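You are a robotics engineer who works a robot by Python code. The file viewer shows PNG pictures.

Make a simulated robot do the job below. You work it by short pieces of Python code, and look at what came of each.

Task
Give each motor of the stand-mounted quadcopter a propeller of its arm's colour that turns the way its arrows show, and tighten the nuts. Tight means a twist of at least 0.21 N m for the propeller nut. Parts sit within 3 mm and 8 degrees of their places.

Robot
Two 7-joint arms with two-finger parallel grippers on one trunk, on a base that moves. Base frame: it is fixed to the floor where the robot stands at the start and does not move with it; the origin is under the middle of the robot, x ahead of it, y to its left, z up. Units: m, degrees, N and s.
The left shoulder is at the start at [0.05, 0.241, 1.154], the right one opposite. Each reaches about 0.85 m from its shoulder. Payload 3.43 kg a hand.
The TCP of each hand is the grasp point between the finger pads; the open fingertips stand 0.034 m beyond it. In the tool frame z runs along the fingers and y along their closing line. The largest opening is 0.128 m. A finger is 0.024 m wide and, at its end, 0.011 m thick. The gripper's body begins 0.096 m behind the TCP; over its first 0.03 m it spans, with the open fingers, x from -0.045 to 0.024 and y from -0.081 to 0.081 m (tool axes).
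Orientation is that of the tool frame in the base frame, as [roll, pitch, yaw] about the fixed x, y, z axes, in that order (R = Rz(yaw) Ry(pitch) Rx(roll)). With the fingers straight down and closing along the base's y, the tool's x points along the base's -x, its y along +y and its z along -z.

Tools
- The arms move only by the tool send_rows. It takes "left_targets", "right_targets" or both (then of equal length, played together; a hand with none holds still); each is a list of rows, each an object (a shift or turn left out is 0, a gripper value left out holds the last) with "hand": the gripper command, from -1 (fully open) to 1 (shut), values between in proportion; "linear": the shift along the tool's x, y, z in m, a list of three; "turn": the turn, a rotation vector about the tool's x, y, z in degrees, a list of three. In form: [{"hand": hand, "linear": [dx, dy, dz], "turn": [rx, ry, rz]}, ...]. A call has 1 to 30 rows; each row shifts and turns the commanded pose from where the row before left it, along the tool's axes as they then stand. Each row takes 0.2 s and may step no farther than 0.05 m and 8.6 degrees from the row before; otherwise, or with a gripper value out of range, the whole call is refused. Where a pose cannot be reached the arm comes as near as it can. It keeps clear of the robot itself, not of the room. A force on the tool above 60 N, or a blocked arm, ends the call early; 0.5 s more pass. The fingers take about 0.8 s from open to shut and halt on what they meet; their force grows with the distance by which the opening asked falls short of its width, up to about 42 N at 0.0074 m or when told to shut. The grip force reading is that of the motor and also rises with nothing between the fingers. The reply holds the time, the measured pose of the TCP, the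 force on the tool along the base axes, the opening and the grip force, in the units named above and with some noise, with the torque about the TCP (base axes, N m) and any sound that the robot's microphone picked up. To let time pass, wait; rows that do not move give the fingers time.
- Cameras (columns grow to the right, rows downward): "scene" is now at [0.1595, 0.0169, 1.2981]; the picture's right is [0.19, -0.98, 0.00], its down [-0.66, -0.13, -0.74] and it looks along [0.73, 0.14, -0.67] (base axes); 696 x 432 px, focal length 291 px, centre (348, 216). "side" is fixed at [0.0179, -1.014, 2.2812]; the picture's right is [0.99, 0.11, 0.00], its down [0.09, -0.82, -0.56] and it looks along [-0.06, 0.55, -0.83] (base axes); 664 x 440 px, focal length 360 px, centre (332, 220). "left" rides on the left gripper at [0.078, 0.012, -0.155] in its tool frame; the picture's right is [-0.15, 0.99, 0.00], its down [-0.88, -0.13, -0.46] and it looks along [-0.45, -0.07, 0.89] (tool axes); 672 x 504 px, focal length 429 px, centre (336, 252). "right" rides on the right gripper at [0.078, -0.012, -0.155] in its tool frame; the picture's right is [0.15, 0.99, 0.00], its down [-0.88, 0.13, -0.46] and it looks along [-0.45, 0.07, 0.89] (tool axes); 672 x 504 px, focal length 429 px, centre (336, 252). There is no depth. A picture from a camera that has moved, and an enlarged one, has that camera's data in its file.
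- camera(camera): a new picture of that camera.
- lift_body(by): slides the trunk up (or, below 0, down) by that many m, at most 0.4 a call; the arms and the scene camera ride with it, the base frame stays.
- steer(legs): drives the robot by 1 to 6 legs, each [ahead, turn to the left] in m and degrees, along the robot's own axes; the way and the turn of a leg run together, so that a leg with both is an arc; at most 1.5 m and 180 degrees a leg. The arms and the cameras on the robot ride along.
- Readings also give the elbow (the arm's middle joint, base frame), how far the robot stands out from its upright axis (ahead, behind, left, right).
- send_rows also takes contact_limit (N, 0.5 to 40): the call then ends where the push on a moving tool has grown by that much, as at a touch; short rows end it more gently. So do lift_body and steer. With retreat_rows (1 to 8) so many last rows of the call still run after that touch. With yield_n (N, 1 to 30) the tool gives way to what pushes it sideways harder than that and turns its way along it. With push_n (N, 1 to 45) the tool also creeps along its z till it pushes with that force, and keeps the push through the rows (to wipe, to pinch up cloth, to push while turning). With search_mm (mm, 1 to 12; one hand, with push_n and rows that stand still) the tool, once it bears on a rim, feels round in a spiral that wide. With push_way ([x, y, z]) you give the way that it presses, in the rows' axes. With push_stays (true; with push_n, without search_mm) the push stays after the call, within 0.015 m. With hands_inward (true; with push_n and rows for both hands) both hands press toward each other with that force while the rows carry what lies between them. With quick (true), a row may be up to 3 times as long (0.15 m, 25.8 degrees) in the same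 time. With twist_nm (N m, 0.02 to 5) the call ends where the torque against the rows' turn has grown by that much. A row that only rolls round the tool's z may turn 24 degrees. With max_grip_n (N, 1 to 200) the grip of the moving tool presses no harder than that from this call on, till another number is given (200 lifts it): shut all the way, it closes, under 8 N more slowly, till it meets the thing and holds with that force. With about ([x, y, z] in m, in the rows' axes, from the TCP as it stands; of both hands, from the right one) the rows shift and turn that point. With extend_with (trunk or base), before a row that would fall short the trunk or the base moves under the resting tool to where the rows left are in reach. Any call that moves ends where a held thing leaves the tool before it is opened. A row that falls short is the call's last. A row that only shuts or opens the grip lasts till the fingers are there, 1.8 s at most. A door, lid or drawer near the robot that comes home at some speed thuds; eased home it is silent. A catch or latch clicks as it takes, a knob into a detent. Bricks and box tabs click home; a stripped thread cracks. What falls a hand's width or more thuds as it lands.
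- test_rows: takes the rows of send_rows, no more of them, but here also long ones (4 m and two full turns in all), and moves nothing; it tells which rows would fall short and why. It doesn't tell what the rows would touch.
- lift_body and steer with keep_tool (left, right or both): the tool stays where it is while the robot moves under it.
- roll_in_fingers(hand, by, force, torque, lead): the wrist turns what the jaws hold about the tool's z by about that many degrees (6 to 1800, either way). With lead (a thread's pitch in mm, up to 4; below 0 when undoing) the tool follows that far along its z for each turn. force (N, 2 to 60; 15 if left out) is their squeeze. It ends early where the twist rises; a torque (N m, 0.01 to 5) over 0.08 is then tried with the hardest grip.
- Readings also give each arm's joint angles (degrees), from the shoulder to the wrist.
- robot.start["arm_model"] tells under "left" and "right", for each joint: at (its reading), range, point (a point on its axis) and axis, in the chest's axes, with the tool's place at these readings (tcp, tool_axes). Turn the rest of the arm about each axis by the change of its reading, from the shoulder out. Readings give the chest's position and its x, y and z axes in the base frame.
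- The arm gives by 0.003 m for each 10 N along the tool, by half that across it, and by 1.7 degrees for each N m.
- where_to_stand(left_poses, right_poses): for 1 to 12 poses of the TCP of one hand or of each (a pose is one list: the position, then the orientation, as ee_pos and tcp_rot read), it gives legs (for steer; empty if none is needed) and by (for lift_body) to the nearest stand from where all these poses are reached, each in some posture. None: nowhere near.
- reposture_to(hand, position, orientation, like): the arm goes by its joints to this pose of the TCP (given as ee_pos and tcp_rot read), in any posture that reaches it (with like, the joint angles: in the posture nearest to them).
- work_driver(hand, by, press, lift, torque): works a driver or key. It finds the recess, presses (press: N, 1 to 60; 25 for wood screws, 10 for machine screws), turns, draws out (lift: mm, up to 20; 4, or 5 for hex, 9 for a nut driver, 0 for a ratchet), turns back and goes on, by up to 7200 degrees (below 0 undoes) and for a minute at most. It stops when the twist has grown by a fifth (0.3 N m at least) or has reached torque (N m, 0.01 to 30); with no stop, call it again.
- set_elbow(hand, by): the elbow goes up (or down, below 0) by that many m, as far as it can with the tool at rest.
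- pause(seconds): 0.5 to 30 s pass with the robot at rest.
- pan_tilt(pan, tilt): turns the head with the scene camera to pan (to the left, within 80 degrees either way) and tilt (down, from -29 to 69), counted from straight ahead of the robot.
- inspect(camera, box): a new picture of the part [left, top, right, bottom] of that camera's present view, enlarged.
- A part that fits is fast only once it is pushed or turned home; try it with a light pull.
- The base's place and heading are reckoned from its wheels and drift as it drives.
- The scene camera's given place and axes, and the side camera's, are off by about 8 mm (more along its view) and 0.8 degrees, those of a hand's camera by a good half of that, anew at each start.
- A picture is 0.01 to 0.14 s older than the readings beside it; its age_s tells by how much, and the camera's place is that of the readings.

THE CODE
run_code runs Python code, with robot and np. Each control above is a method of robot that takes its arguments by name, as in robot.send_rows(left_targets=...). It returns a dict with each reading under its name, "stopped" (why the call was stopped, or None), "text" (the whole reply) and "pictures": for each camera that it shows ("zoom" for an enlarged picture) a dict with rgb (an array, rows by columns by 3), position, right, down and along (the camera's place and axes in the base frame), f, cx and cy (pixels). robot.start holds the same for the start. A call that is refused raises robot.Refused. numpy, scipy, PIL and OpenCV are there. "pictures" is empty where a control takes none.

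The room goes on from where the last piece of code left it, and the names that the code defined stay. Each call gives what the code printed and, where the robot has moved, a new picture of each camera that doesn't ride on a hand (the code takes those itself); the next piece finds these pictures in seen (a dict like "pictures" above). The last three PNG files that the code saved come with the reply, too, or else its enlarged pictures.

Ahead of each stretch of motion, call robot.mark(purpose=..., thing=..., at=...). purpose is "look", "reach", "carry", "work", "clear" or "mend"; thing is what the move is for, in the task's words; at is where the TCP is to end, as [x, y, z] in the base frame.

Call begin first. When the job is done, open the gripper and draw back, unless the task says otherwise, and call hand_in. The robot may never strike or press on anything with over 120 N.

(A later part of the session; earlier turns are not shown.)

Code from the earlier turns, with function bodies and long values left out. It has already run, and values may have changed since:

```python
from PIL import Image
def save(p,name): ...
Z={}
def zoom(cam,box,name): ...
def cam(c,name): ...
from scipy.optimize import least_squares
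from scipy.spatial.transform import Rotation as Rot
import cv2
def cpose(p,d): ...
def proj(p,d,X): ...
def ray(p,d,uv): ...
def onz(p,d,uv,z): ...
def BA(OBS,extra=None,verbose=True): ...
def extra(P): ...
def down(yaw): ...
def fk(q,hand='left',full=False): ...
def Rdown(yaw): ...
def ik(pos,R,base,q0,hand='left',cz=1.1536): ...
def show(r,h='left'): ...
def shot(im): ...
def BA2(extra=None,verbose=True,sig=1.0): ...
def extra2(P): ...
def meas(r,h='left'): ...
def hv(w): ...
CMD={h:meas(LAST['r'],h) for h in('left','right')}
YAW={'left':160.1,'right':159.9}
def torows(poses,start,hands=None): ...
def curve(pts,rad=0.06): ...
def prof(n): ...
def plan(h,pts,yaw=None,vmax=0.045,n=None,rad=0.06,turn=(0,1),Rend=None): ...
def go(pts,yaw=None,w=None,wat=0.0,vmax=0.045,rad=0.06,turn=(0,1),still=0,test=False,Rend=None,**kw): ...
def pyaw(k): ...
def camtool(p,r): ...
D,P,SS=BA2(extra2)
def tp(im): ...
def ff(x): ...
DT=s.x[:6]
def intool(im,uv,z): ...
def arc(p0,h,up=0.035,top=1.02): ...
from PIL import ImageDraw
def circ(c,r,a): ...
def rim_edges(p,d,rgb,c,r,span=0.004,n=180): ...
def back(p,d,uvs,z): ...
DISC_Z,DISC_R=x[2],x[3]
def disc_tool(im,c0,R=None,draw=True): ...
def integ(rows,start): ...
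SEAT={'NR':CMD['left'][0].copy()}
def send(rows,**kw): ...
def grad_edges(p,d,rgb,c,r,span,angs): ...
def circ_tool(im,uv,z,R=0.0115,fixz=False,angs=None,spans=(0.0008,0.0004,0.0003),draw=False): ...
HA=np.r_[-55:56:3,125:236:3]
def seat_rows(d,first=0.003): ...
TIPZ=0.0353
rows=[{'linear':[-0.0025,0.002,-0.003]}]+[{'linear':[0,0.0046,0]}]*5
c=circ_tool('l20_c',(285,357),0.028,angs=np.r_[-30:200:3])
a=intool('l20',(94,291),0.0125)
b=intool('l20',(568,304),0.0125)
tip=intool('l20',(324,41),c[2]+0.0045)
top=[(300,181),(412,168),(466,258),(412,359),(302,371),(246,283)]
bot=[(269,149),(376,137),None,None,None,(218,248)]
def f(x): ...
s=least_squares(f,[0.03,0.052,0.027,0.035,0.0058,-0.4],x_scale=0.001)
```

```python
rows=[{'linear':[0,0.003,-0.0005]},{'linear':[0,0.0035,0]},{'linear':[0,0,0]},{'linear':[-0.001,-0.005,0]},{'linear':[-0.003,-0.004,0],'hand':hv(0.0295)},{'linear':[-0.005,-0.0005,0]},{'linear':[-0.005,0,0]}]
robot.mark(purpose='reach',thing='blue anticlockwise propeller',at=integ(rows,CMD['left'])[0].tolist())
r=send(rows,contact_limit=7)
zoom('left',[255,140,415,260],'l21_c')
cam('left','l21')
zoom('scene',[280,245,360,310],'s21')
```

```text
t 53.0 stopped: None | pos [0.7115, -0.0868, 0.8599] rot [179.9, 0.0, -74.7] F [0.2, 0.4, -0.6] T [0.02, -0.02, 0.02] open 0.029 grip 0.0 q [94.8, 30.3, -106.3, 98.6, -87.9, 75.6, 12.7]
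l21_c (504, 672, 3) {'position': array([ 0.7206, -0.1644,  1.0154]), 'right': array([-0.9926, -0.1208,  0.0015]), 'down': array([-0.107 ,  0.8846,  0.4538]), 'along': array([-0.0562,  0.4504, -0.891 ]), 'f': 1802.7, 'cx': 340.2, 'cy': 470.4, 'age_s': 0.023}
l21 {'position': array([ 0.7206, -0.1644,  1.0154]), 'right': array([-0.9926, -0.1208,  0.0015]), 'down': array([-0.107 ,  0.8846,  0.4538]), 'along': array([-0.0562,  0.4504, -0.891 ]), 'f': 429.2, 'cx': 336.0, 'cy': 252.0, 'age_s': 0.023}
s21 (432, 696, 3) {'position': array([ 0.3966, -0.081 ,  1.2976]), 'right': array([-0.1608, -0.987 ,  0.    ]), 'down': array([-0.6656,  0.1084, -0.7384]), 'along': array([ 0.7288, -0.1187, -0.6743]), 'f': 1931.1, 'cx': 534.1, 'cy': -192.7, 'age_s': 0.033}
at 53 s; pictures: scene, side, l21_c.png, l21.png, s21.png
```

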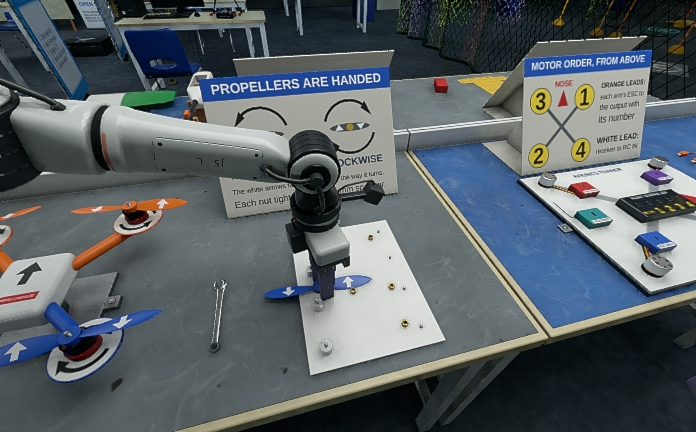

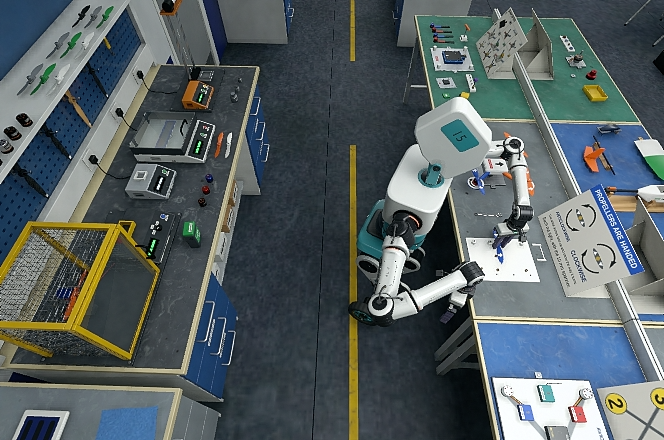

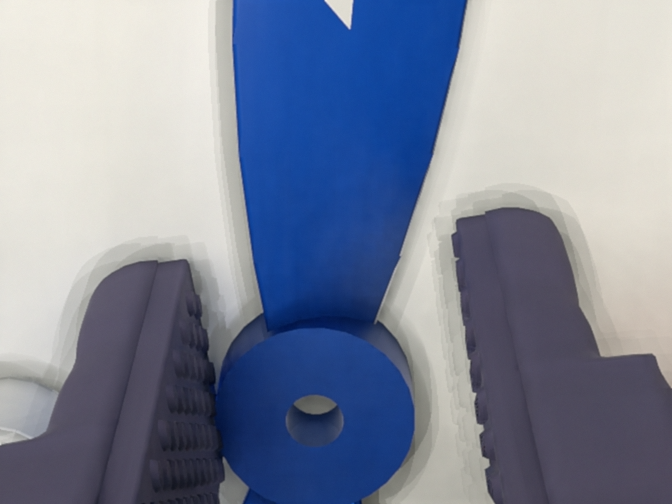

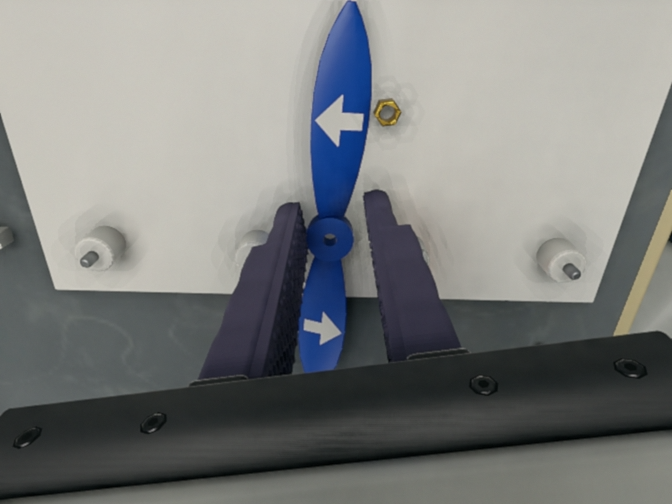

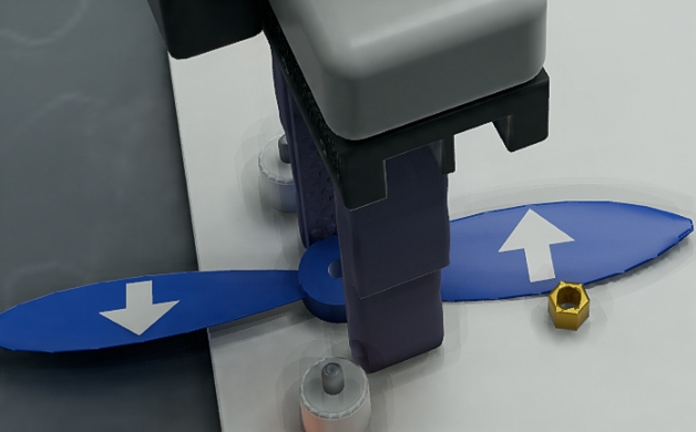

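```python
c=circ_tool('l21_c',(314,421),0.028,angs=np.r_[-60:100:3])
r=send([{'linear':[-0.0012,-0.0028,-0.0008]},{'hand':1.0}],max_grip_n=25)
zoom('left',[255,150,415,270],'l22_c')
cam('left','l22')
```

```text
l21_c circle in tool mm [-7.9581 -4.0166 28.8856] n 52 med 0.017
t 54.3 stopped: None | pos [0.7148, -0.0836, 0.8619] rot [179.9, -0.1, -74.7] F [0.2, 0.6, 2.4] T [-0.02, 0.0, -0.03] open 0.0199 grip 24.3 q [94.8, 30.6, -106.3, 98.4, -87.8, 75.6, 12.2]
l22_c (504, 672, 3) {'position': array([ 0.7219, -0.1626,  1.0166]), 'right': array([-0.9926, -0.1211,  0.001 ]), 'down': array([-0.1075,  0.8851,  0.4529]), 'along': array([-0.0557,  0.4494, -0.8916]), 'f': 1802.7, 'cx': 340.2, 'cy': 428.4, 'age_s': 0.022}
l22 {'position': array([ 0.7219, -0.1626,  1.0166]), 'right': array([-0.9926, -0.1211,  0.001 ]), 'down': array([-0.1075,  0.8851,  0.4529]), 'along': array([-0.0557,  0.4494, -0.8916]), 'f': 429.2, 'cx': 336.0, 'cy': 252.0, 'age_s': 0.022}
at 54 s; pictures: scene, side, l22_c.png, l22.png
```

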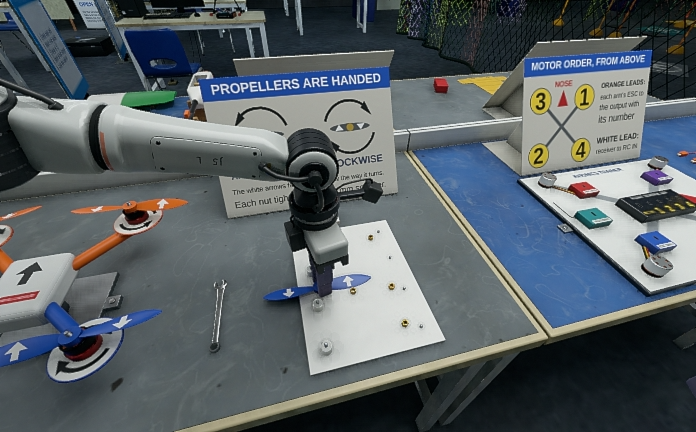

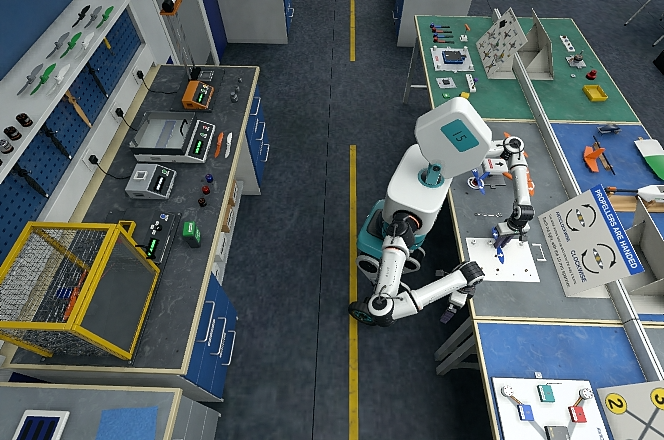

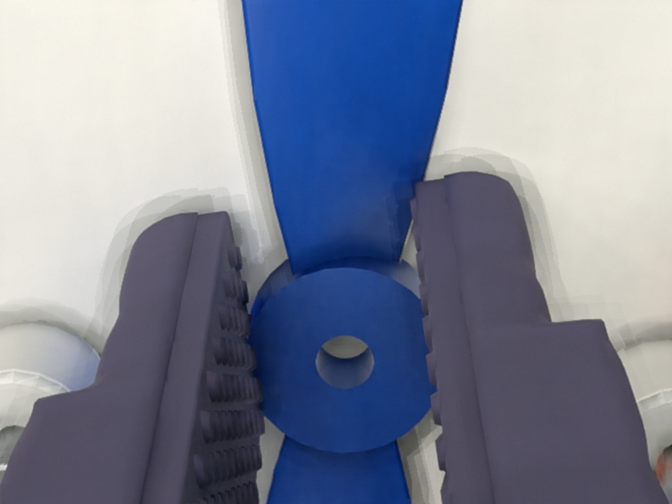

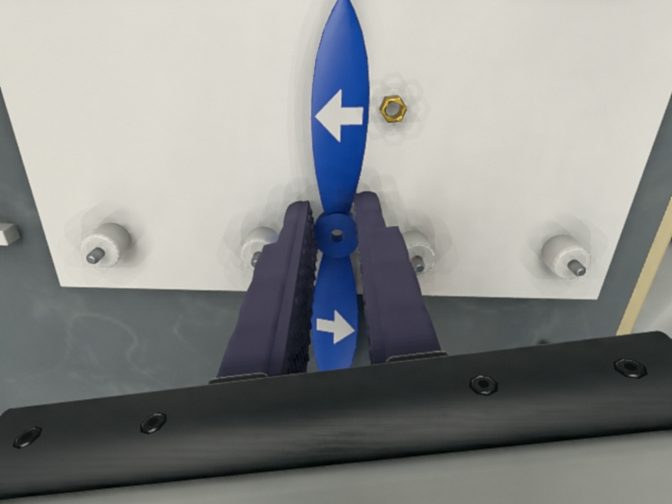

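```python
hub=circ_tool('l22_c',(345,362),0.029,angs=HA,spans=(0.0004,0.0003))
print(CMD['left'][0],meas(r)[0])
CMD['left']=(np.r_[(CMD['left'][0][:2]+meas(r)[0][:2])/2,meas(r)[0][2]],CMD['left'][1])
p0,R0=CMD['left']; Rt=Rdown(YAW['left'])
h=np.r_[P['tNL'][:2]-(Rt@np.r_[hub[:2],0])[:2],P['tNL'][2]+hub[2]+0.009+0.009]
robot.mark(purpose='carry',thing='blue anticlockwise propeller',at=[*h[:2].tolist(),0.967])
pts=[p0+[0,0,0.05],np.r_[0.705,0.0,1.02],np.r_[0.675,0.27,1.03],np.r_[h[:2],1.022],h]
go(pts,test=True,vmax=0.042,rad=0.07)
r=go(pts,vmax=0.042,rad=0.07,still=1)
zoom('left',[255,150,415,270],'l23_h')
zoom('left',[216,90,456,290],'l23_c')
hub=circ_tool('l23_h',(345,362),0.029,angs=HA,spans=(0.0004,0.0003))
cd=disc_tool('l23_c',[*hub[:2],CMD['left'][0][2]-DISC_Z])
cam('left','l23')
```

```text
l22_c circle in tool mm [-5.6691 -0.181  27.1699] n 74 med 0.04
[ 0.7129 -0.085   0.8651] [ 0.7148 -0.0836  0.8619]
20 every row is in reach
t 58.7 stopped: None | pos [0.598, 0.4723, 0.988] rot [179.9, 0.0, -74.7] F [-0.5, -0.7, -0.4] T [-0.04, 0.02, -0.01] open 0.0199 grip 23.5 q [79.9, 127.1, -72.9, 108.5, -81.3, 96.6, -71.9]
  err mm [ 0.0508  1.0382 -0.0619] deg [-0.0265  0.0964 -0.1635]
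l23_h (504, 672, 3) {'position': array([0.6085, 0.394 , 1.1425]), 'right': array([-0.9929, -0.1189,  0.0016]), 'down': array([-0.1051,  0.8841,  0.4553]), 'along': array([-0.0556,  0.4519, -0.8903]), 'f': 1802.7, 'cx': 340.2, 'cy': 428.4, 'age_s': 0.04}
l23_c (504, 672, 3) {'position': array([0.6085, 0.394 , 1.1425]), 'right': array([-0.9929, -0.1189,  0.0016]), 'down': array([-0.1051,  0.8841,  0.4553]), 'along': array([-0.0556,  0.4519, -0.8903]), 'f': 1081.6, 'cx': 336.0, 'cy': 408.2, 'age_s': 0.04}
l23_h circle in tool mm [-5.5525 -0.1074 27.1337] n 71 med 0.034
disc in tool mm [-4.5068  0.4092 83.9789] n 205 med 0.02686012949285055
l23 {'position': array([0.6085, 0.394 , 1.1425]), 'right': array([-0.9929, -0.1189,  0.0016]), 'down': array([-0.1051,  0.8841,  0.4553]), 'along': array([-0.0556,  0.4519, -0.8903]), 'f': 429.2, 'cx': 336.0, 'cy': 252.0, 'age_s': 0.04}
at 59 s; pictures: scene, side, l23_c.png, l23_c_fit.png, l23.png
```

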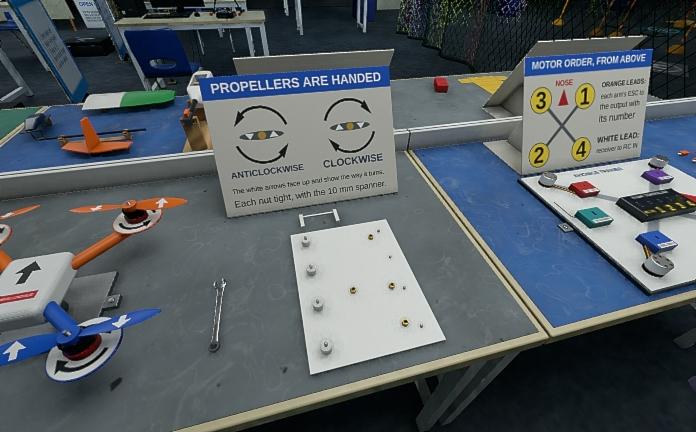

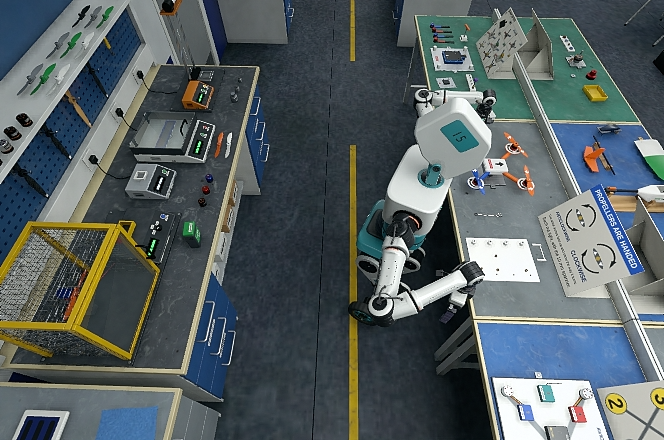

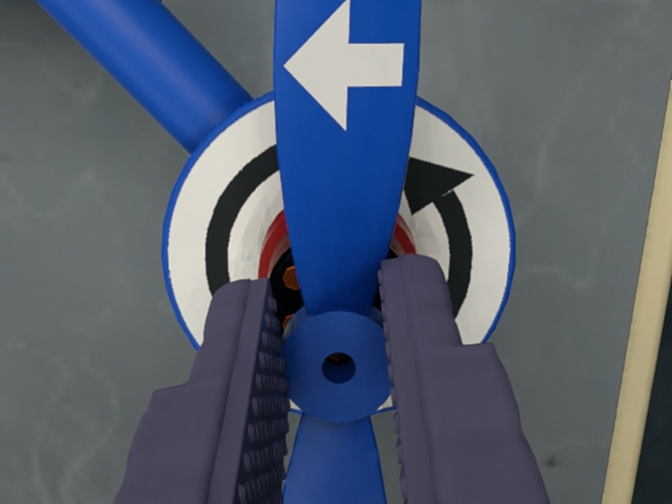

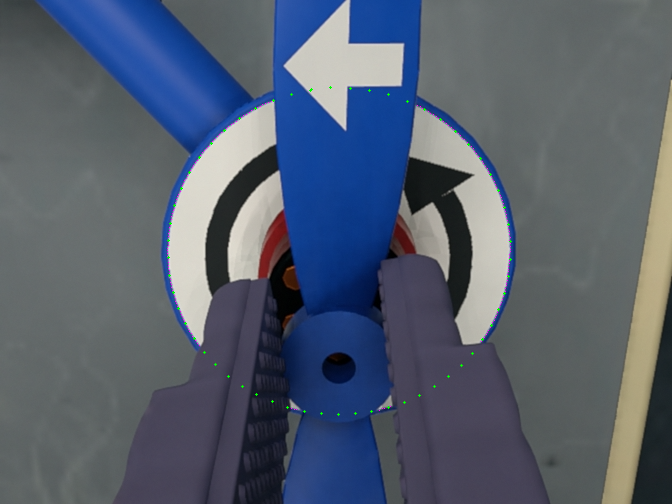

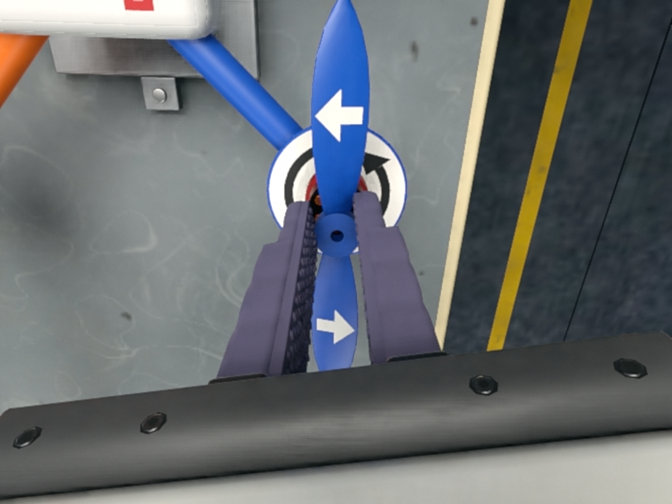

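```python
d=cd-hub-np.array([0.0001,0,0.0345]); print(d)
r=send(seat_rows(d,0.004),contact_limit=4)
zoom('left',[216,90,456,290],'l24_c')
cd=disc_tool('l24_c',hub+[0,0,0.036],draw=False)
```

```text
[0.0009 0.0005 0.0223]
t 61.2 stopped: None | pos [0.5971, 0.4712, 0.9682] rot [179.9, 0.0, -74.7] F [0.0, -0.1, 1.3] T [0.01, -0.02, 0.0] open 0.0199 grip 24.1 q [80.0, 127.5, -76.8, 109.7, -82.5, 92.9, -71.6]
l24_c (504, 672, 3) {'position': array([0.609 , 0.3938, 1.1212]), 'right': array([-0.9925, -0.1221,  0.0005]), 'down': array([-0.1084,  0.8833,  0.456 ]), 'along': array([-0.0561,  0.4525, -0.89  ]), 'f': 1081.6, 'cx': 336.0, 'cy': 408.2, 'age_s': 0.017}
disc in tool mm [-6.3253 -0.533  63.1825] n 190 med 0.025460570618095896
at 61 s; pictures: scene, side, l24_c.png
```

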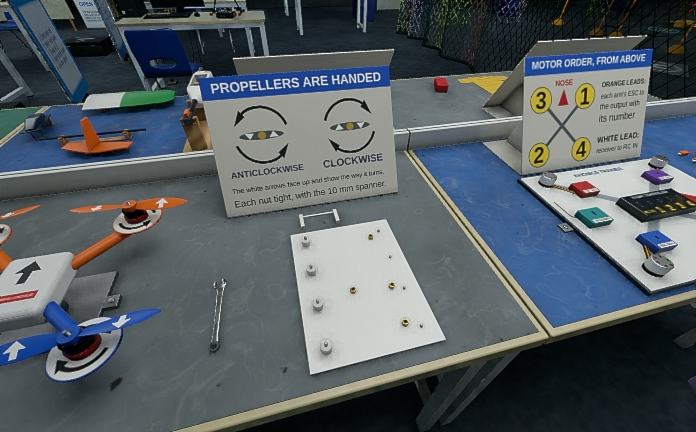

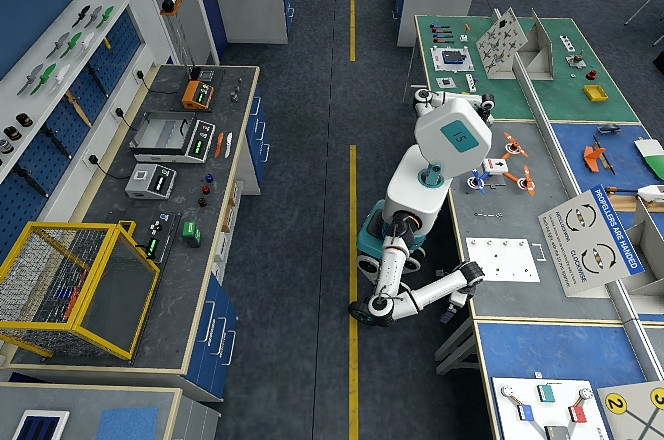

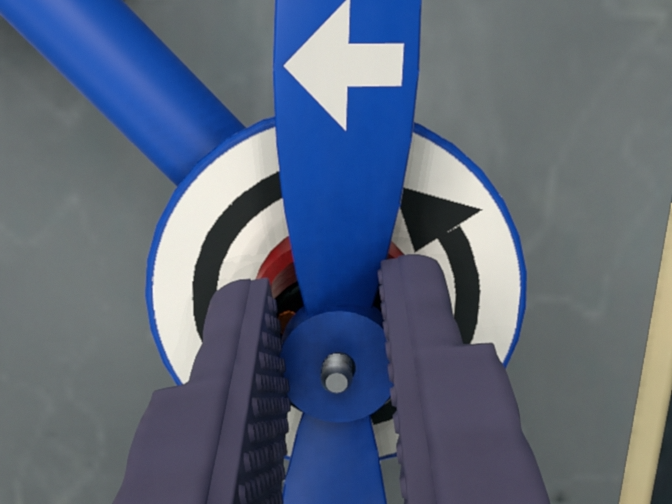

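```python
p0,R0=CMD['left']; SEAT['NL']=p0+R0@np.r_[cd[:2],0]; print(SEAT)
robot.mark(purpose='clear',thing='blue anticlockwise propeller',at=(p0+[0,0,0.04]).tolist())
send([{'hand':hv(0.032)}])
zoom('left',[276,185,396,275],'l25_c'); c=circ_tool('l25_c',(340,285),0.029); print('gap',cd[2]-c[2])
from scipy.spatial import ConvexHull
NUT_R,NUT_H=0.0057,0.008
def gold(rgb):
    hsv=cv2.cvtColor(np.asarray(rgb).astype(np.uint8),cv2.COLOR_RGB2HSV)
    return ((hsv[...,0]>=15)&(hsv[...,0]<=38)&(hsv[...,1]>70)).astype(np.uint8)
def nut_fit(p,d,rgb,c0,dz,name=None,freez=False):
    m=gold(rgb); uv=proj(p,d,np.array(c0)); rad=NUT_R*p['f']/np.linalg.norm(cpose(p,d)[0]-c0)
    yy,xx=np.mgrid[:m.shape[0],:m.shape[1]]; m=m*(np.hypot(xx-uv[0],yy-uv[1])<3*rad).astype(np.uint8)
    m=cv2.morphologyEx(m,cv2.MORPH_OPEN,np.ones((2,2),np.uint8))
    pts=np.argwhere(m)[:,::-1]+0.5; hull=pts[ConvexHull(pts).vertices]
    A=np.linspace(0,2*np.pi,72,endpoint=False); U=np.c_[np.cos(A),np.sin(A)]; sup=(hull@U.T).max(0)
    def V(x):
        a=x[2]+np.arange(6)*np.pi/3; t=circ([x[0],x[1],c0[2]],x[3],a); return proj(p,d,np.r_[t,t+[0,0,dz]])
    best=None
    cc=onz(p,d,hull.mean(0),c0[2]+dz/2)
    for a0 in(0,0.35,0.7):
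        s=least_squares(lambda x:(V(x)@U.T).max(0)-sup,[cc[0],cc[1],a0,NUT_R],x_scale=[1e-3,1e-3,0.1,1e-3],loss='soft_l1')
        if best is None or s.cost<best.cost: best=s
    x=best.x; ang=(np.degrees(x[2])+30)%60-30
    print('nut',x[:2]*1000,'vertex angle',round(ang,1),'R',round(x[3]*1000,2),'rms',best.fun.std().round(2))
    if name:
        I=Image.fromarray(np.asarray(rgb).astype(np.uint8)); dr=ImageDraw.Draw(I); v=V(x)
        dr.polygon([tuple(q) for q in v[:6]],outline=(255,0,0)); I.save(name+'_fit.png')
    return np.r_[x[:2],c0[2]],ang
NA={}
s_=robot.camera(camera='scene')['pictures']['scene']
for k in ['N1','N2','N3','N4']:
    u,v=proj(s_,D['scene'],P[k]); p=robot.inspect(camera='scene',box=[int(u-29),int(v-18),int(u+29),int(v+18)])['pictures']['zoom']
    NA[k]=nut_fit(p,D['scene'],p['rgb'],P[k],-NUT_H,name='s_'+k if k in('N3','N4') else None)
```

```text
{'NR': array([0.6167, 0.2275, 0.9654]), 'FR': array([0.866 , 0.2479, 0.9651]), 'FL': array([0.8461, 0.497 , 0.9656]), 'NL': array([0.5965, 0.4765, 0.9657])}
t 62.0 stopped: None | pos [0.5983, 0.4726, 0.9658] rot [179.9, 0.0, -74.7] F [1.0, -1.0, 0.8] T [-0.02, 0.02, -0.02] open 0.0321 grip 0.0 q [80.0, 127.6, -77.0, 109.8, -82.5, 92.7, -71.6]
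l25_c (504, 672, 3) {'position': array([0.6083, 0.3927, 1.1205]), 'right': array([-0.9927, -0.1199,  0.0027]), 'down': array([-0.1055,  0.8838,  0.4558]), 'along': array([-0.0571,  0.4523, -0.89  ]), 'f': 2403.6, 'cx': 336.0, 'cy': 375.2, 'age_s': 0.021}
l25_c circle in tool mm [-6.5272 -0.6084 27.9287] n 118 med 0.024
gap 0.035253751656523356
nut [ 621.7607 -214.3766] vertex angle 6.6 R 5.58 rms 0.48
nut [ 695.0061 -211.4646] vertex angle 17.9 R 5.61 rms 0.33
nut [ 696.6118 -139.3526] vertex angle 12.9 R 5.62 rms 0.38
nut [ 822.0788 -199.7903] vertex angle -20.6 R 5.54 rms 0.34
at 62 s; pictures: scene, side, l25_c.png, s_N3_fit.png, s_N4_fit.png
```

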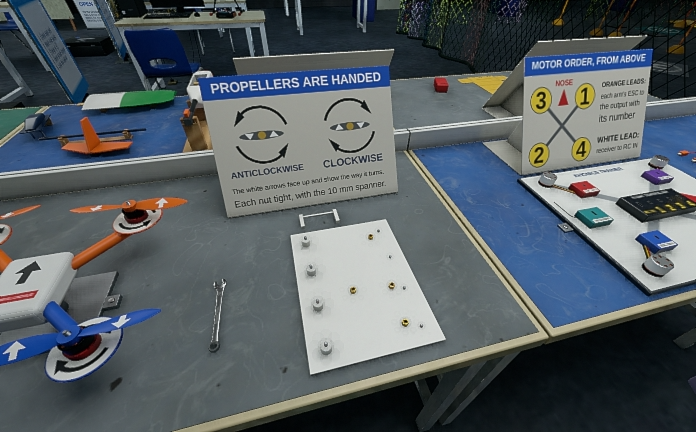

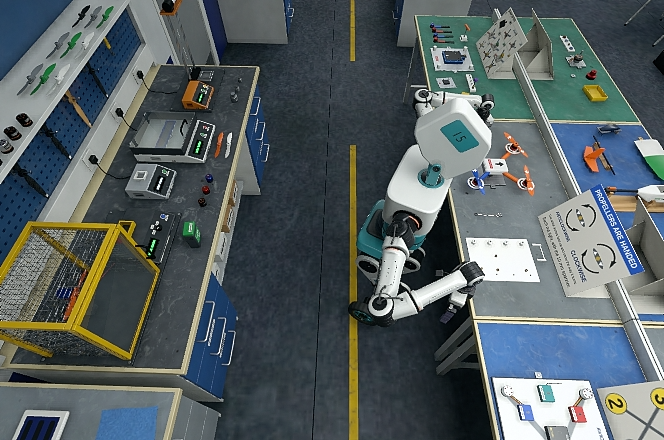

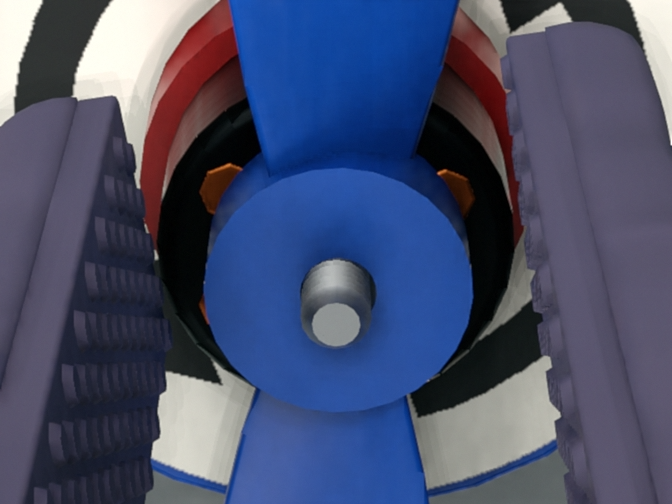

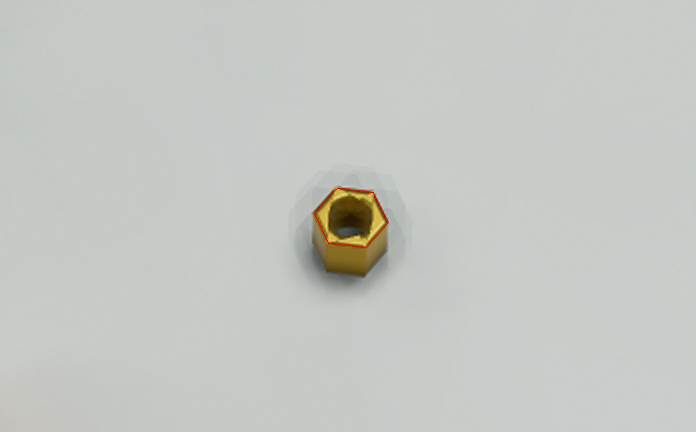

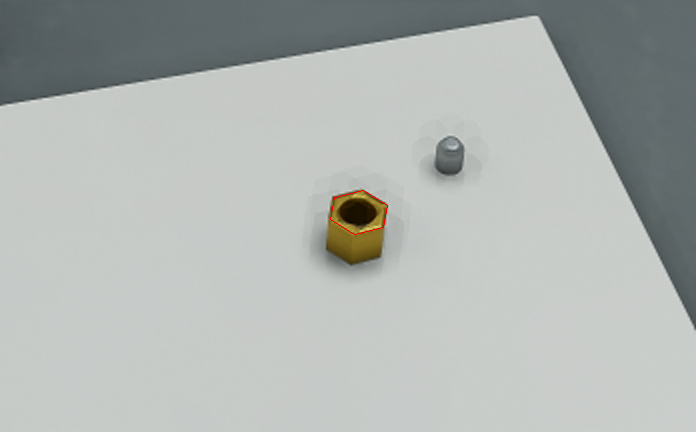

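```python
zoom('left',[216,90,456,290],'l25_d'); cd=disc_tool('l25_d',cd,draw=False); print('gap',cd[2]-c[2])
BZ=0.8603
p0,R0=CMD['left']
yaw=300+NA['N3'][1]
tgt=np.r_[P['N3'][:2],BZ+0.016]
robot.mark(purpose='reach',thing='propeller nut',at=[*tgt[:2].tolist(),BZ+0.0025])
r=go([p0+[0,0,0.055],np.r_[0.675,0.25,1.025],np.r_[0.69,0.0,1.0],tgt+[0,0,0.04],tgt],yaw,w=0.022,wat=0.3,rad=0.06,turn=(0.1,0.9),still=1)
zoom('left',[276,160,396,250],'l26_c')
cam('left','l26')
```

```text
l25_d (504, 672, 3) {'position': array([0.6083, 0.3927, 1.1205]), 'right': array([-0.9927, -0.1199,  0.0027]), 'down': array([-0.1055,  0.8838,  0.4558]), 'along': array([-0.0571,  0.4523, -0.89  ]), 'f': 1081.6, 'cx': 336.0, 'cy': 408.2, 'age_s': 0.021}
disc in tool mm [-6.3269 -0.6681 62.2022] n 192 med 0.027647869961972688
gap 0.03427347914482475
t 66.4 stopped: None | pos [0.6942, -0.1394, 0.8769] rot [179.9, 0.3, -47.1] F [-0.6, 0.4, 0.8] T [-0.01, -0.03, -0.01] open 0.022 grip 0.2 q [79.0, 22.2, -84.5, 93.0, -99.8, 91.9, 43.1]
  err mm [-1.9255 -0.1123  0.6   ] deg [ 0.1516  0.2775 -0.0392]
l26_c (504, 672, 3) {'position': array([ 0.7401, -0.2041,  1.0312]), 'right': array([-0.8242, -0.5662,  0.0015]), 'down': array([-0.5024,  0.7326,  0.4592]), 'along': array([-0.2611,  0.3777, -0.8884]), 'f': 2403.6, 'cx': 336.0, 'cy': 515.2, 'age_s': 0.038}
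l26 {'position': array([ 0.7401, -0.2041,  1.0312]), 'right': array([-0.8242, -0.5662,  0.0015]), 'down': array([-0.5024,  0.7326,  0.4592]), 'along': array([-0.2611,  0.3777, -0.8884]), 'f': 429.2, 'cx': 336.0, 'cy': 252.0, 'age_s': 0.038}
at 66 s; pictures: scene, side, l25_d.png, l26_c.png, l26.png
```

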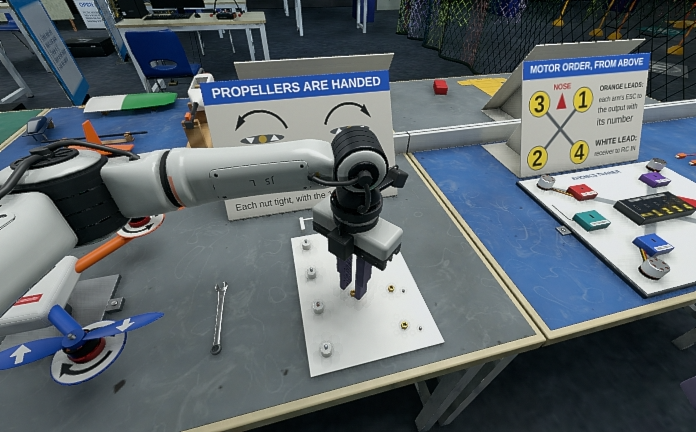

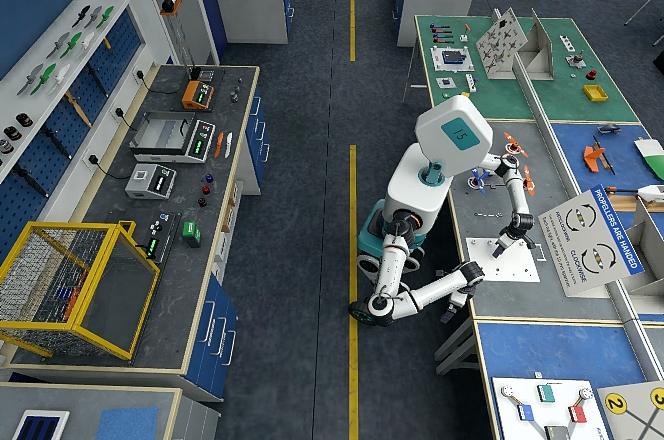

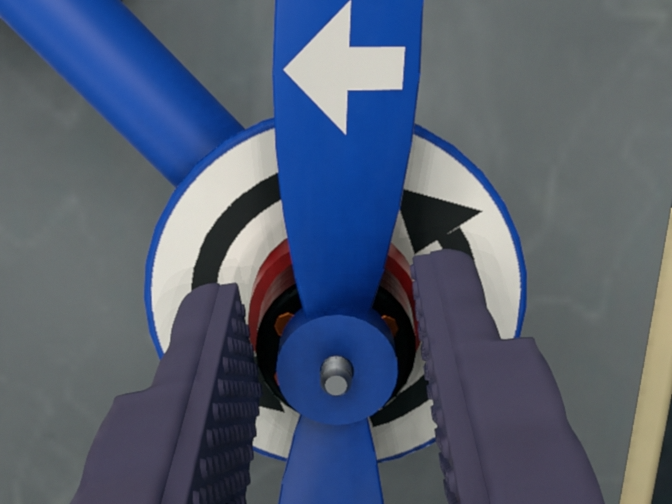

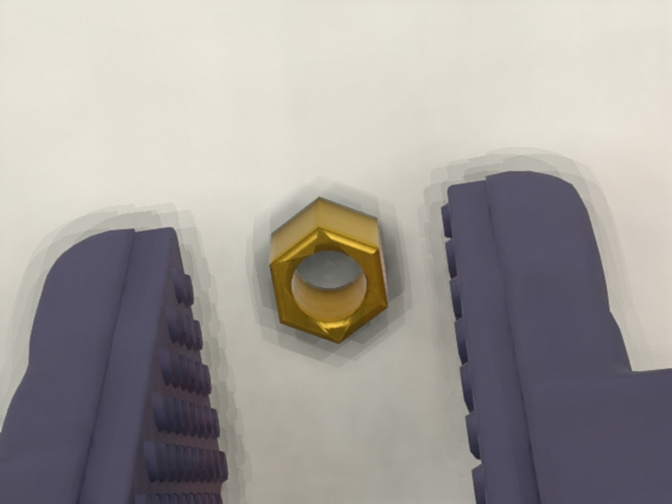

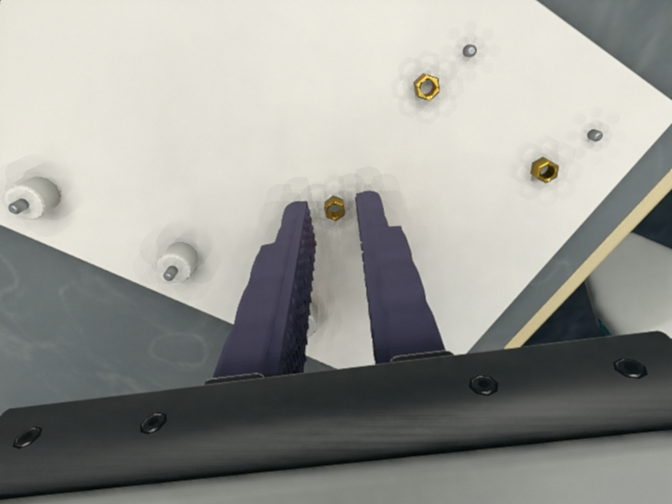

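```python
def pnp(im,obs,pose=None):
    t0,R0=pose or CMD['left']; ks=list(obs)
    def f(x):
        R=R0@Rot.from_rotvec(x[3:]).as_matrix(); X=(np.array([P[k] for k in ks])-(t0+x[:3]))@R
        return np.r_[((proj(tp(im),DT,X)-np.array([obs[k] for k in ks])-0.5)/(0.7*Z[im]['f']/429)).ravel(),x[3:]/np.radians([0.15,0.15,0.5])]
    s=least_squares(f,np.zeros(6),x_scale=0.001); t=t0+s.x[:3]; R=R0@Rot.from_rotvec(s.x[3:]).as_matrix()
    print('pnp offset mm',s.x[:3]*1000,np.degrees(s.x[3:]),'res',s.fun[:-3].round(1),'board z in tool',(t[2]-P['cFL'][2])*1000)
    return t,R
t,R=pnp('l26',dict(peg4=(14,210),peg3=(167,276),pin2=(470,50),pin1=(598,136),N2=(427,87),N1=(548,171),N3=(334.5,211)))
pnp('l19',dict(peg4=(144,290),peg3=(304,294),cFL=(106,311),cNL=(633,325),N3=(442,147.5)),(np.array([0.7361,-0.097,0.8609]),Rdown(285.4)))
zt=t[2]-P['cFL'][2]-NUT_H
n,a=nut_fit(tp('l26_c'),DT,Z['l26_c']['rgb'],np.array([0,0,zt]),NUT_H,name='l26_c')
```

```text
pnp offset mm [-1.0876  0.2133 -2.7494] [0.0586 0.0436 0.1454] res [-0.1 -0.2  0.6  1.6  1.3  0.2  0.2 -0.8  0.2  0.4 -1.1  0.7 -1.3 -1.8] board z in tool 53.190396359695804
pnp offset mm [ 1.7134 -0.2627 -5.0289] [0.2801 0.0286 0.1956] res [ 0.7  0.8  0.9  0.6 -0.8  0.4 -1.6  0.6  0.3 -2.2] board z in tool 35.51088703235894
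nut [ 0.068  -0.2734] vertex angle -0.6 R 5.69 rms 0.37
at 66 s; pictures: l26_c_fit.png
```

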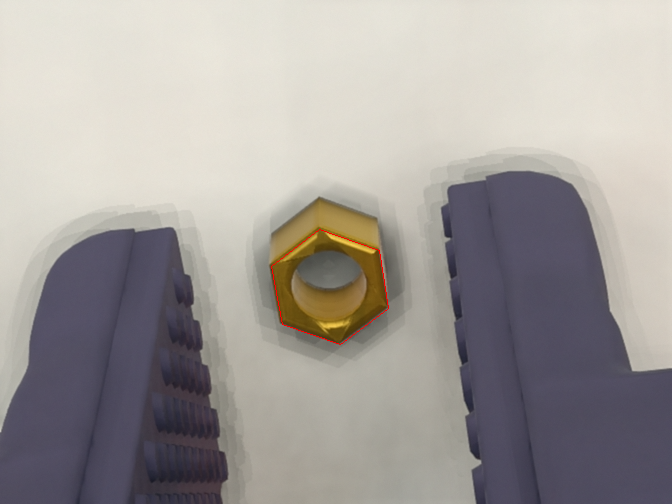

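```python
p0,R0=CMD['left']
r=go([p0+R0@np.array([n[0],n[1]+0.0002,0.0153])],vmax=0.008)
zoom('left',[276,175,396,265],'l27_c'); cam('left','l27')
def refine(im,keys,t,R):
    # centre of the small pin tops / nuts near their predicted places
    return {k:tuple(proj(tp(im),DT,(P[k]-t)@R).round(1).tolist()) for k in keys}
print(refine('l27',['peg4','peg3','pin2','pin1','N2','N1'],t+R0@np.array([0,0,0.0153]),R))
n,a=nut_fit(tp('l27_c'),DT,Z['l27_c']['rgb'],np.array([0,0,0.0299]),NUT_H,name='l27_c')
```

```text
t 67.1 stopped: None | pos [0.695, -0.139, 0.8609] rot [179.9, 0.3, -47.1] F [0.1, 0.1, 0.0] T [0.01, 0.0, -0.02] open 0.022 grip 0.0 q [78.2, 22.1, -85.0, 92.6, -100.7, 91.1, 42.8]
  err mm [-1.2255  0.2875 -0.1   ] deg [ 0.1516  0.2775 -0.0392]
l27_c (504, 672, 3) {'position': array([ 0.7405, -0.2045,  1.0147]), 'right': array([-0.8228, -0.5683,  0.0024]), 'down': array([-0.5039,  0.7314,  0.4595]), 'along': array([-0.263 ,  0.3767, -0.8882]), 'f': 2403.6, 'cx': 336.0, 'cy': 431.2, 'age_s': 0.041}
l27 {'position': array([ 0.7405, -0.2045,  1.0147]), 'right': array([-0.8228, -0.5683,  0.0024]), 'down': array([-0.5039,  0.7314,  0.4595]), 'along': array([-0.263 ,  0.3767, -0.8882]), 'f': 429.2, 'cx': 336.0, 'cy': 252.0, 'age_s': 0.041}
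{'peg4': (-9.0, 223.1), 'peg3': (156.7, 293.9), 'pin2': (482.1, 51.9), 'pin1': (617.5, 143.2), 'N2': (434.8, 91.8), 'N1': (562.6, 181.6)}
nut [-0.584  -0.0092] vertex angle -0.7 R 5.72 rms 0.44
at 67 s; pictures: scene, side, l27_c.png, l27.png, l27_c_fit.png
```

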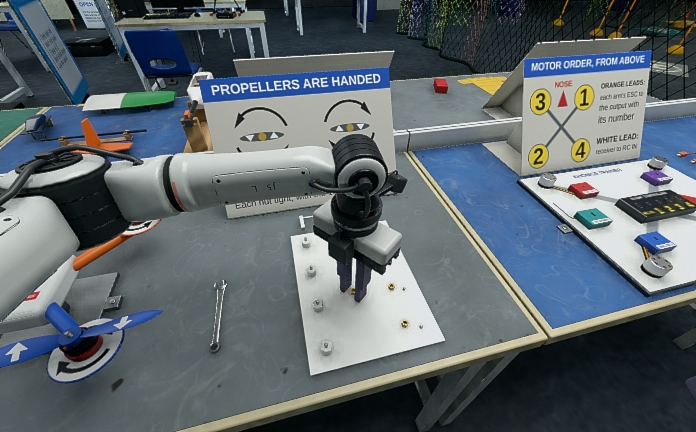

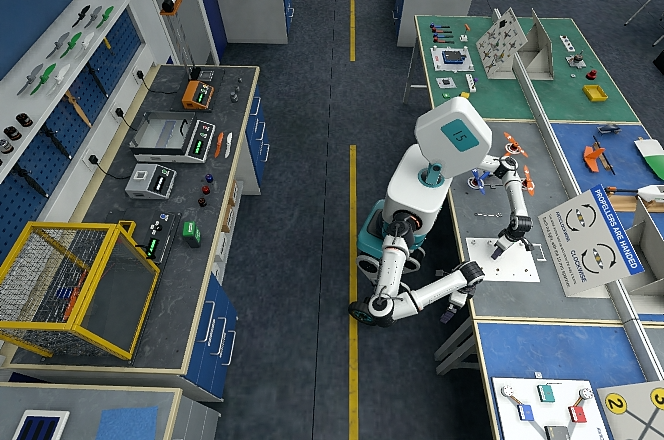

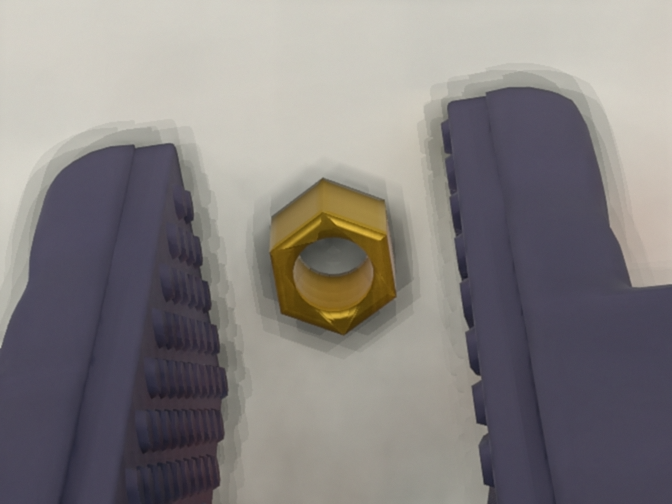

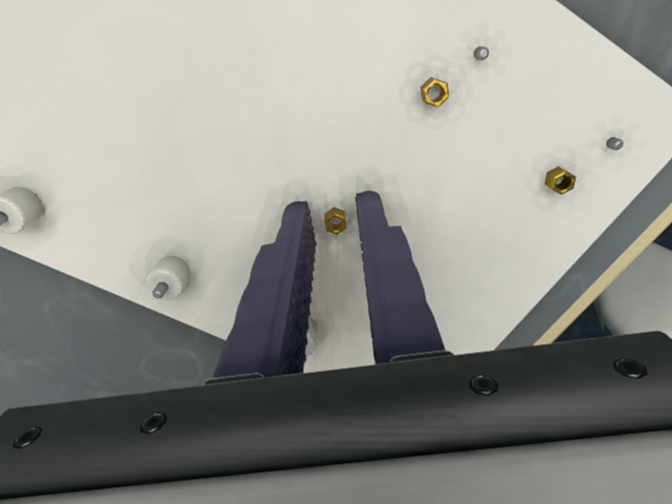

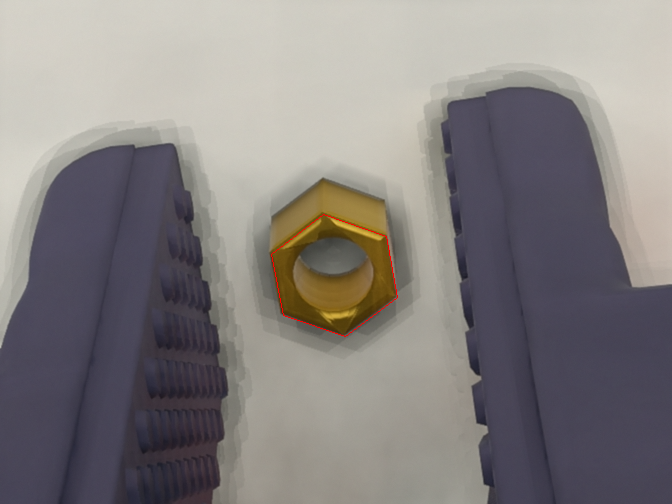

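```python
pnp('l27',dict(peg3=(157,294),pin2=(482,53),pin1=(618,144),N2=(435,92.5),N1=(563,182)))
r=send([{'hand':1.0}],max_grip_n=25)
zoom('left',[276,175,396,265],'l28_c')
p0,R0=CMD['left']
h=np.r_[SEAT['NR'][:2],0.990]
robot.mark(purpose='carry',thing='propeller nut',at=[*h[:2].tolist(),0.982])
pts=[p0+[0,0,0.06],np.r_[p0[:2]*0.7+h[:2]*0.3,1.015],np.r_[h[:2],1.02],h]
go(pts,400,test=True,rad=0.07,turn=(0.08,0.92))
if r['left_opening']>0.005:
    r=go(pts,400,rad=0.07,turn=(0.08,0.92),still=1); print(r['text'].split('right_elbow')[1][:200])
    zoom('left',[276,160,396,250],'l29_n')
    zoom('left',[216,90,456,290],'l29_c')
    cd=disc_tool('l29_c',[0,0,CMD['left'][0][2]-0.9042])
```

```text
pnp offset mm [-0.6385  0.0151 -2.8545] [0.0619 0.0154 0.1233] res [-0.   0.3  0.7 -0.5 -0.5 -0.2  0.1  0.1 -0.4  0.3] board z in tool 37.785282711519265
t 68.3 stopped: None | pos [0.6951, -0.139, 0.8609] rot [-180.0, 0.3, -47.1] F [0.7, 0.6, 1.4] T [-0.03, -0.03, -0.01] open 0.0093 grip 23.5 q [78.2, 22.1, -85.1, 92.6, -100.7, 91.1, 42.8]
l28_c (504, 672, 3) {'position': array([ 0.7406, -0.2046,  1.0147]), 'right': array([-0.8228, -0.5683,  0.0022]), 'down': array([-0.504 ,  0.7315,  0.4593]), 'along': array([-0.2627,  0.3767, -0.8883]), 'f': 2403.6, 'cx': 336.0, 'cy': 431.2, 'age_s': 0.046}
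16 every row is in reach
t 71.9 stopped: None | pos [0.6159, 0.2291, 0.9912] rot [-179.9, 0.2, 39.7] F [-0.3, 0.0, -0.2] T [0.0, 0.01, 0.0] open 0.0093 grip 24.0 q [94.7, 99.1, -76.8, 136.2, -77.3, 102.8, 98.1]
  err mm [-0.7748  1.5763  1.2   ] deg [-0.0514  0.2176 -0.3002]
: [0.1508, -0.5921, 1.1748]
left joints allow a turn about the tool's z of: [270.0, -70.0]
trunk travel left (down, up): [-0.325, 0.076]
robot x, y, heading: [0.2392, -0.0398, -19.7]
stands out: [0.35
l29_n (504, 672, 3) {'position': array([0.6838, 0.2713, 1.1449]), 'right': array([ 0.5194, -0.8545, -0.0002]), 'down': array([-0.7595, -0.4618,  0.4581]), 'along': array([-0.3915, -0.2378, -0.8889]), 'f': 2403.6, 'cx': 336.0, 'cy': 515.2, 'age_s': 0.027}
l29_c (504, 672, 3) {'position': array([0.6838, 0.2713, 1.1449]), 'right': array([ 0.5194, -0.8545, -0.0002]), 'down': array([-0.7595, -0.4618,  0.4581]), 'along': array([-0.3915, -0.2378, -0.8889]), 'f': 1081.6, 'cx': 336.0, 'cy': 408.2, 'age_s': 0.027}
disc in tool mm [ 0.0752  2.4377 86.1868] n 219 med 0.02616348674963631
at 72 s; pictures: scene, side, l29_n.png, l29_c.png, l29_c_fit.png
```

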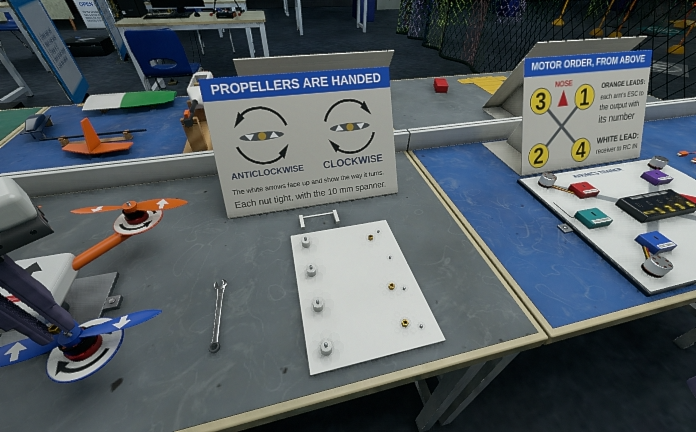

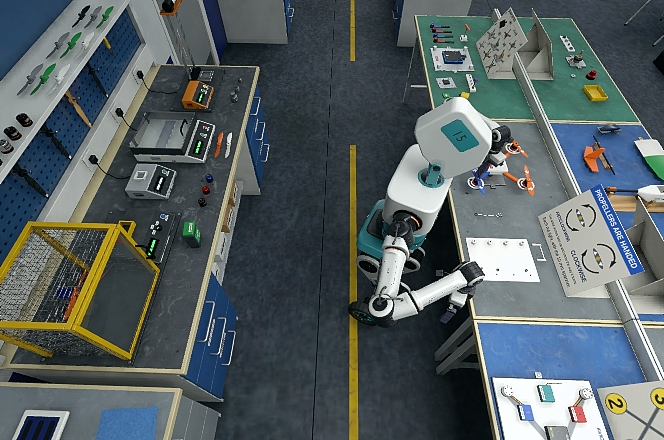

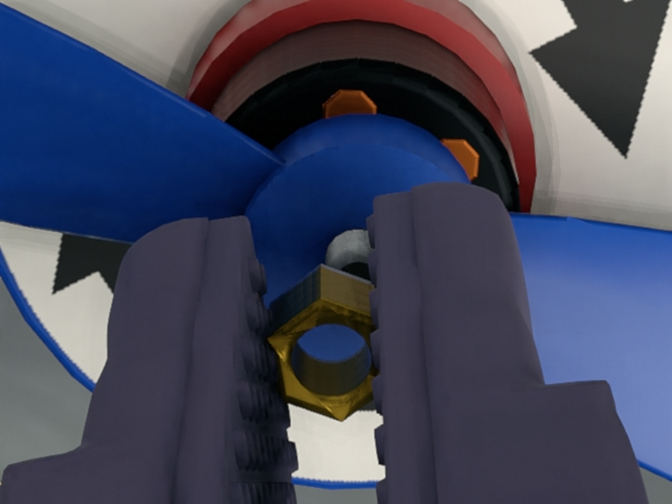

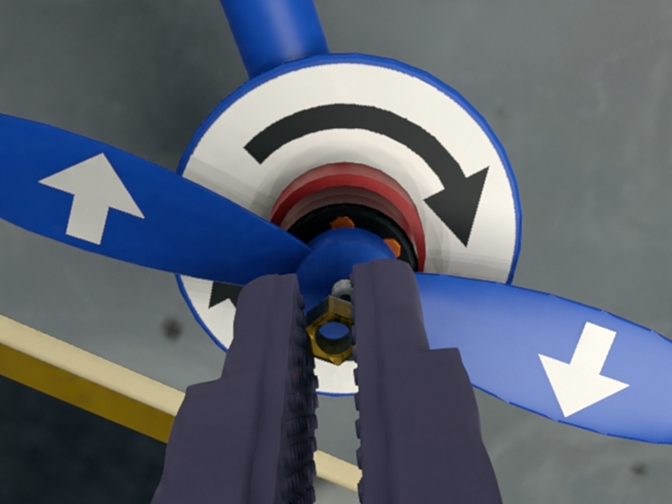

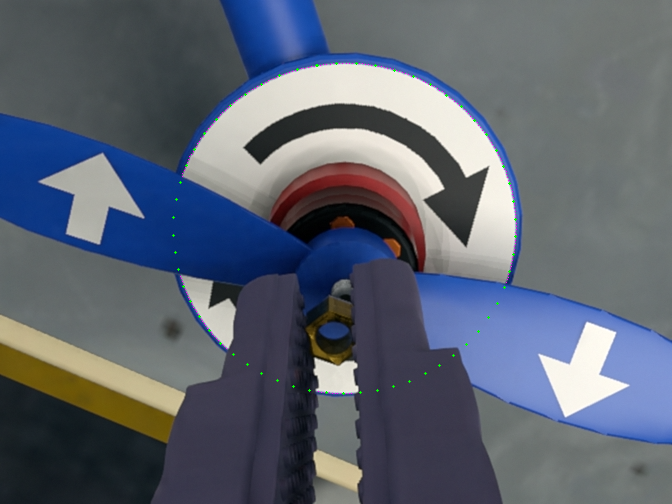

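```python
nut=(intool('l29_n',(322,301),0.0298)+intool('l29_n',(341,420),0.0298))/2; print(nut*1000,intool('l29_n',(331,361),0.0298)*1000,intool('l29_n',(321,264),0.0378)*1000)
p0,R0=CMD['left']
r=go([p0+R0@np.r_[cd[:2]-nut[:2],0.006]],vmax=0.004,still=1)
zoom('left',[276,160,396,250],'l30_n')
zoom('left',[216,90,456,290],'l30_c')
cd=disc_tool('l30_c',[0,0,0.080],draw=False)
```

```text
[-0.6599 -0.2435 29.8   ] [-0.6315 -0.2922 29.8   ] [ 5.179  -0.2645 37.8   ]
t 72.6 stopped: None | pos [0.6176, 0.2281, 0.9848] rot [-179.9, 0.1, 39.7] F [-0.2, 0.2, 0.2] T [0.0, -0.03, 0.04] open 0.0093 grip 23.9 q [93.9, 98.6, -77.5, 136.2, -78.3, 101.8, 98.4]
  err mm [-1.3614  2.1578  0.8   ] deg [ 0.0127  0.1409 -0.3001]
l30_n (504, 672, 3) {'position': array([0.6865, 0.2664, 1.1386]), 'right': array([ 0.5195, -0.8545, -0.0008]), 'down': array([-0.7595, -0.4621,  0.4578]), 'along': array([-0.3916, -0.2371, -0.8891]), 'f': 2403.6, 'cx': 336.0, 'cy': 515.2, 'age_s': 0.03}
l30_c (504, 672, 3) {'position': array([0.6865, 0.2664, 1.1386]), 'right': array([ 0.5195, -0.8545, -0.0008]), 'down': array([-0.7595, -0.4621,  0.4578]), 'along': array([-0.3916, -0.2371, -0.8891]), 'f': 1081.6, 'cx': 336.0, 'cy': 408.2, 'age_s': 0.03}
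disc in tool mm [-0.0232 -0.9206 80.6225] n 224 med 0.02793648951550723
at 73 s; pictures: scene, side, l30_n.png, l30_c.png
```

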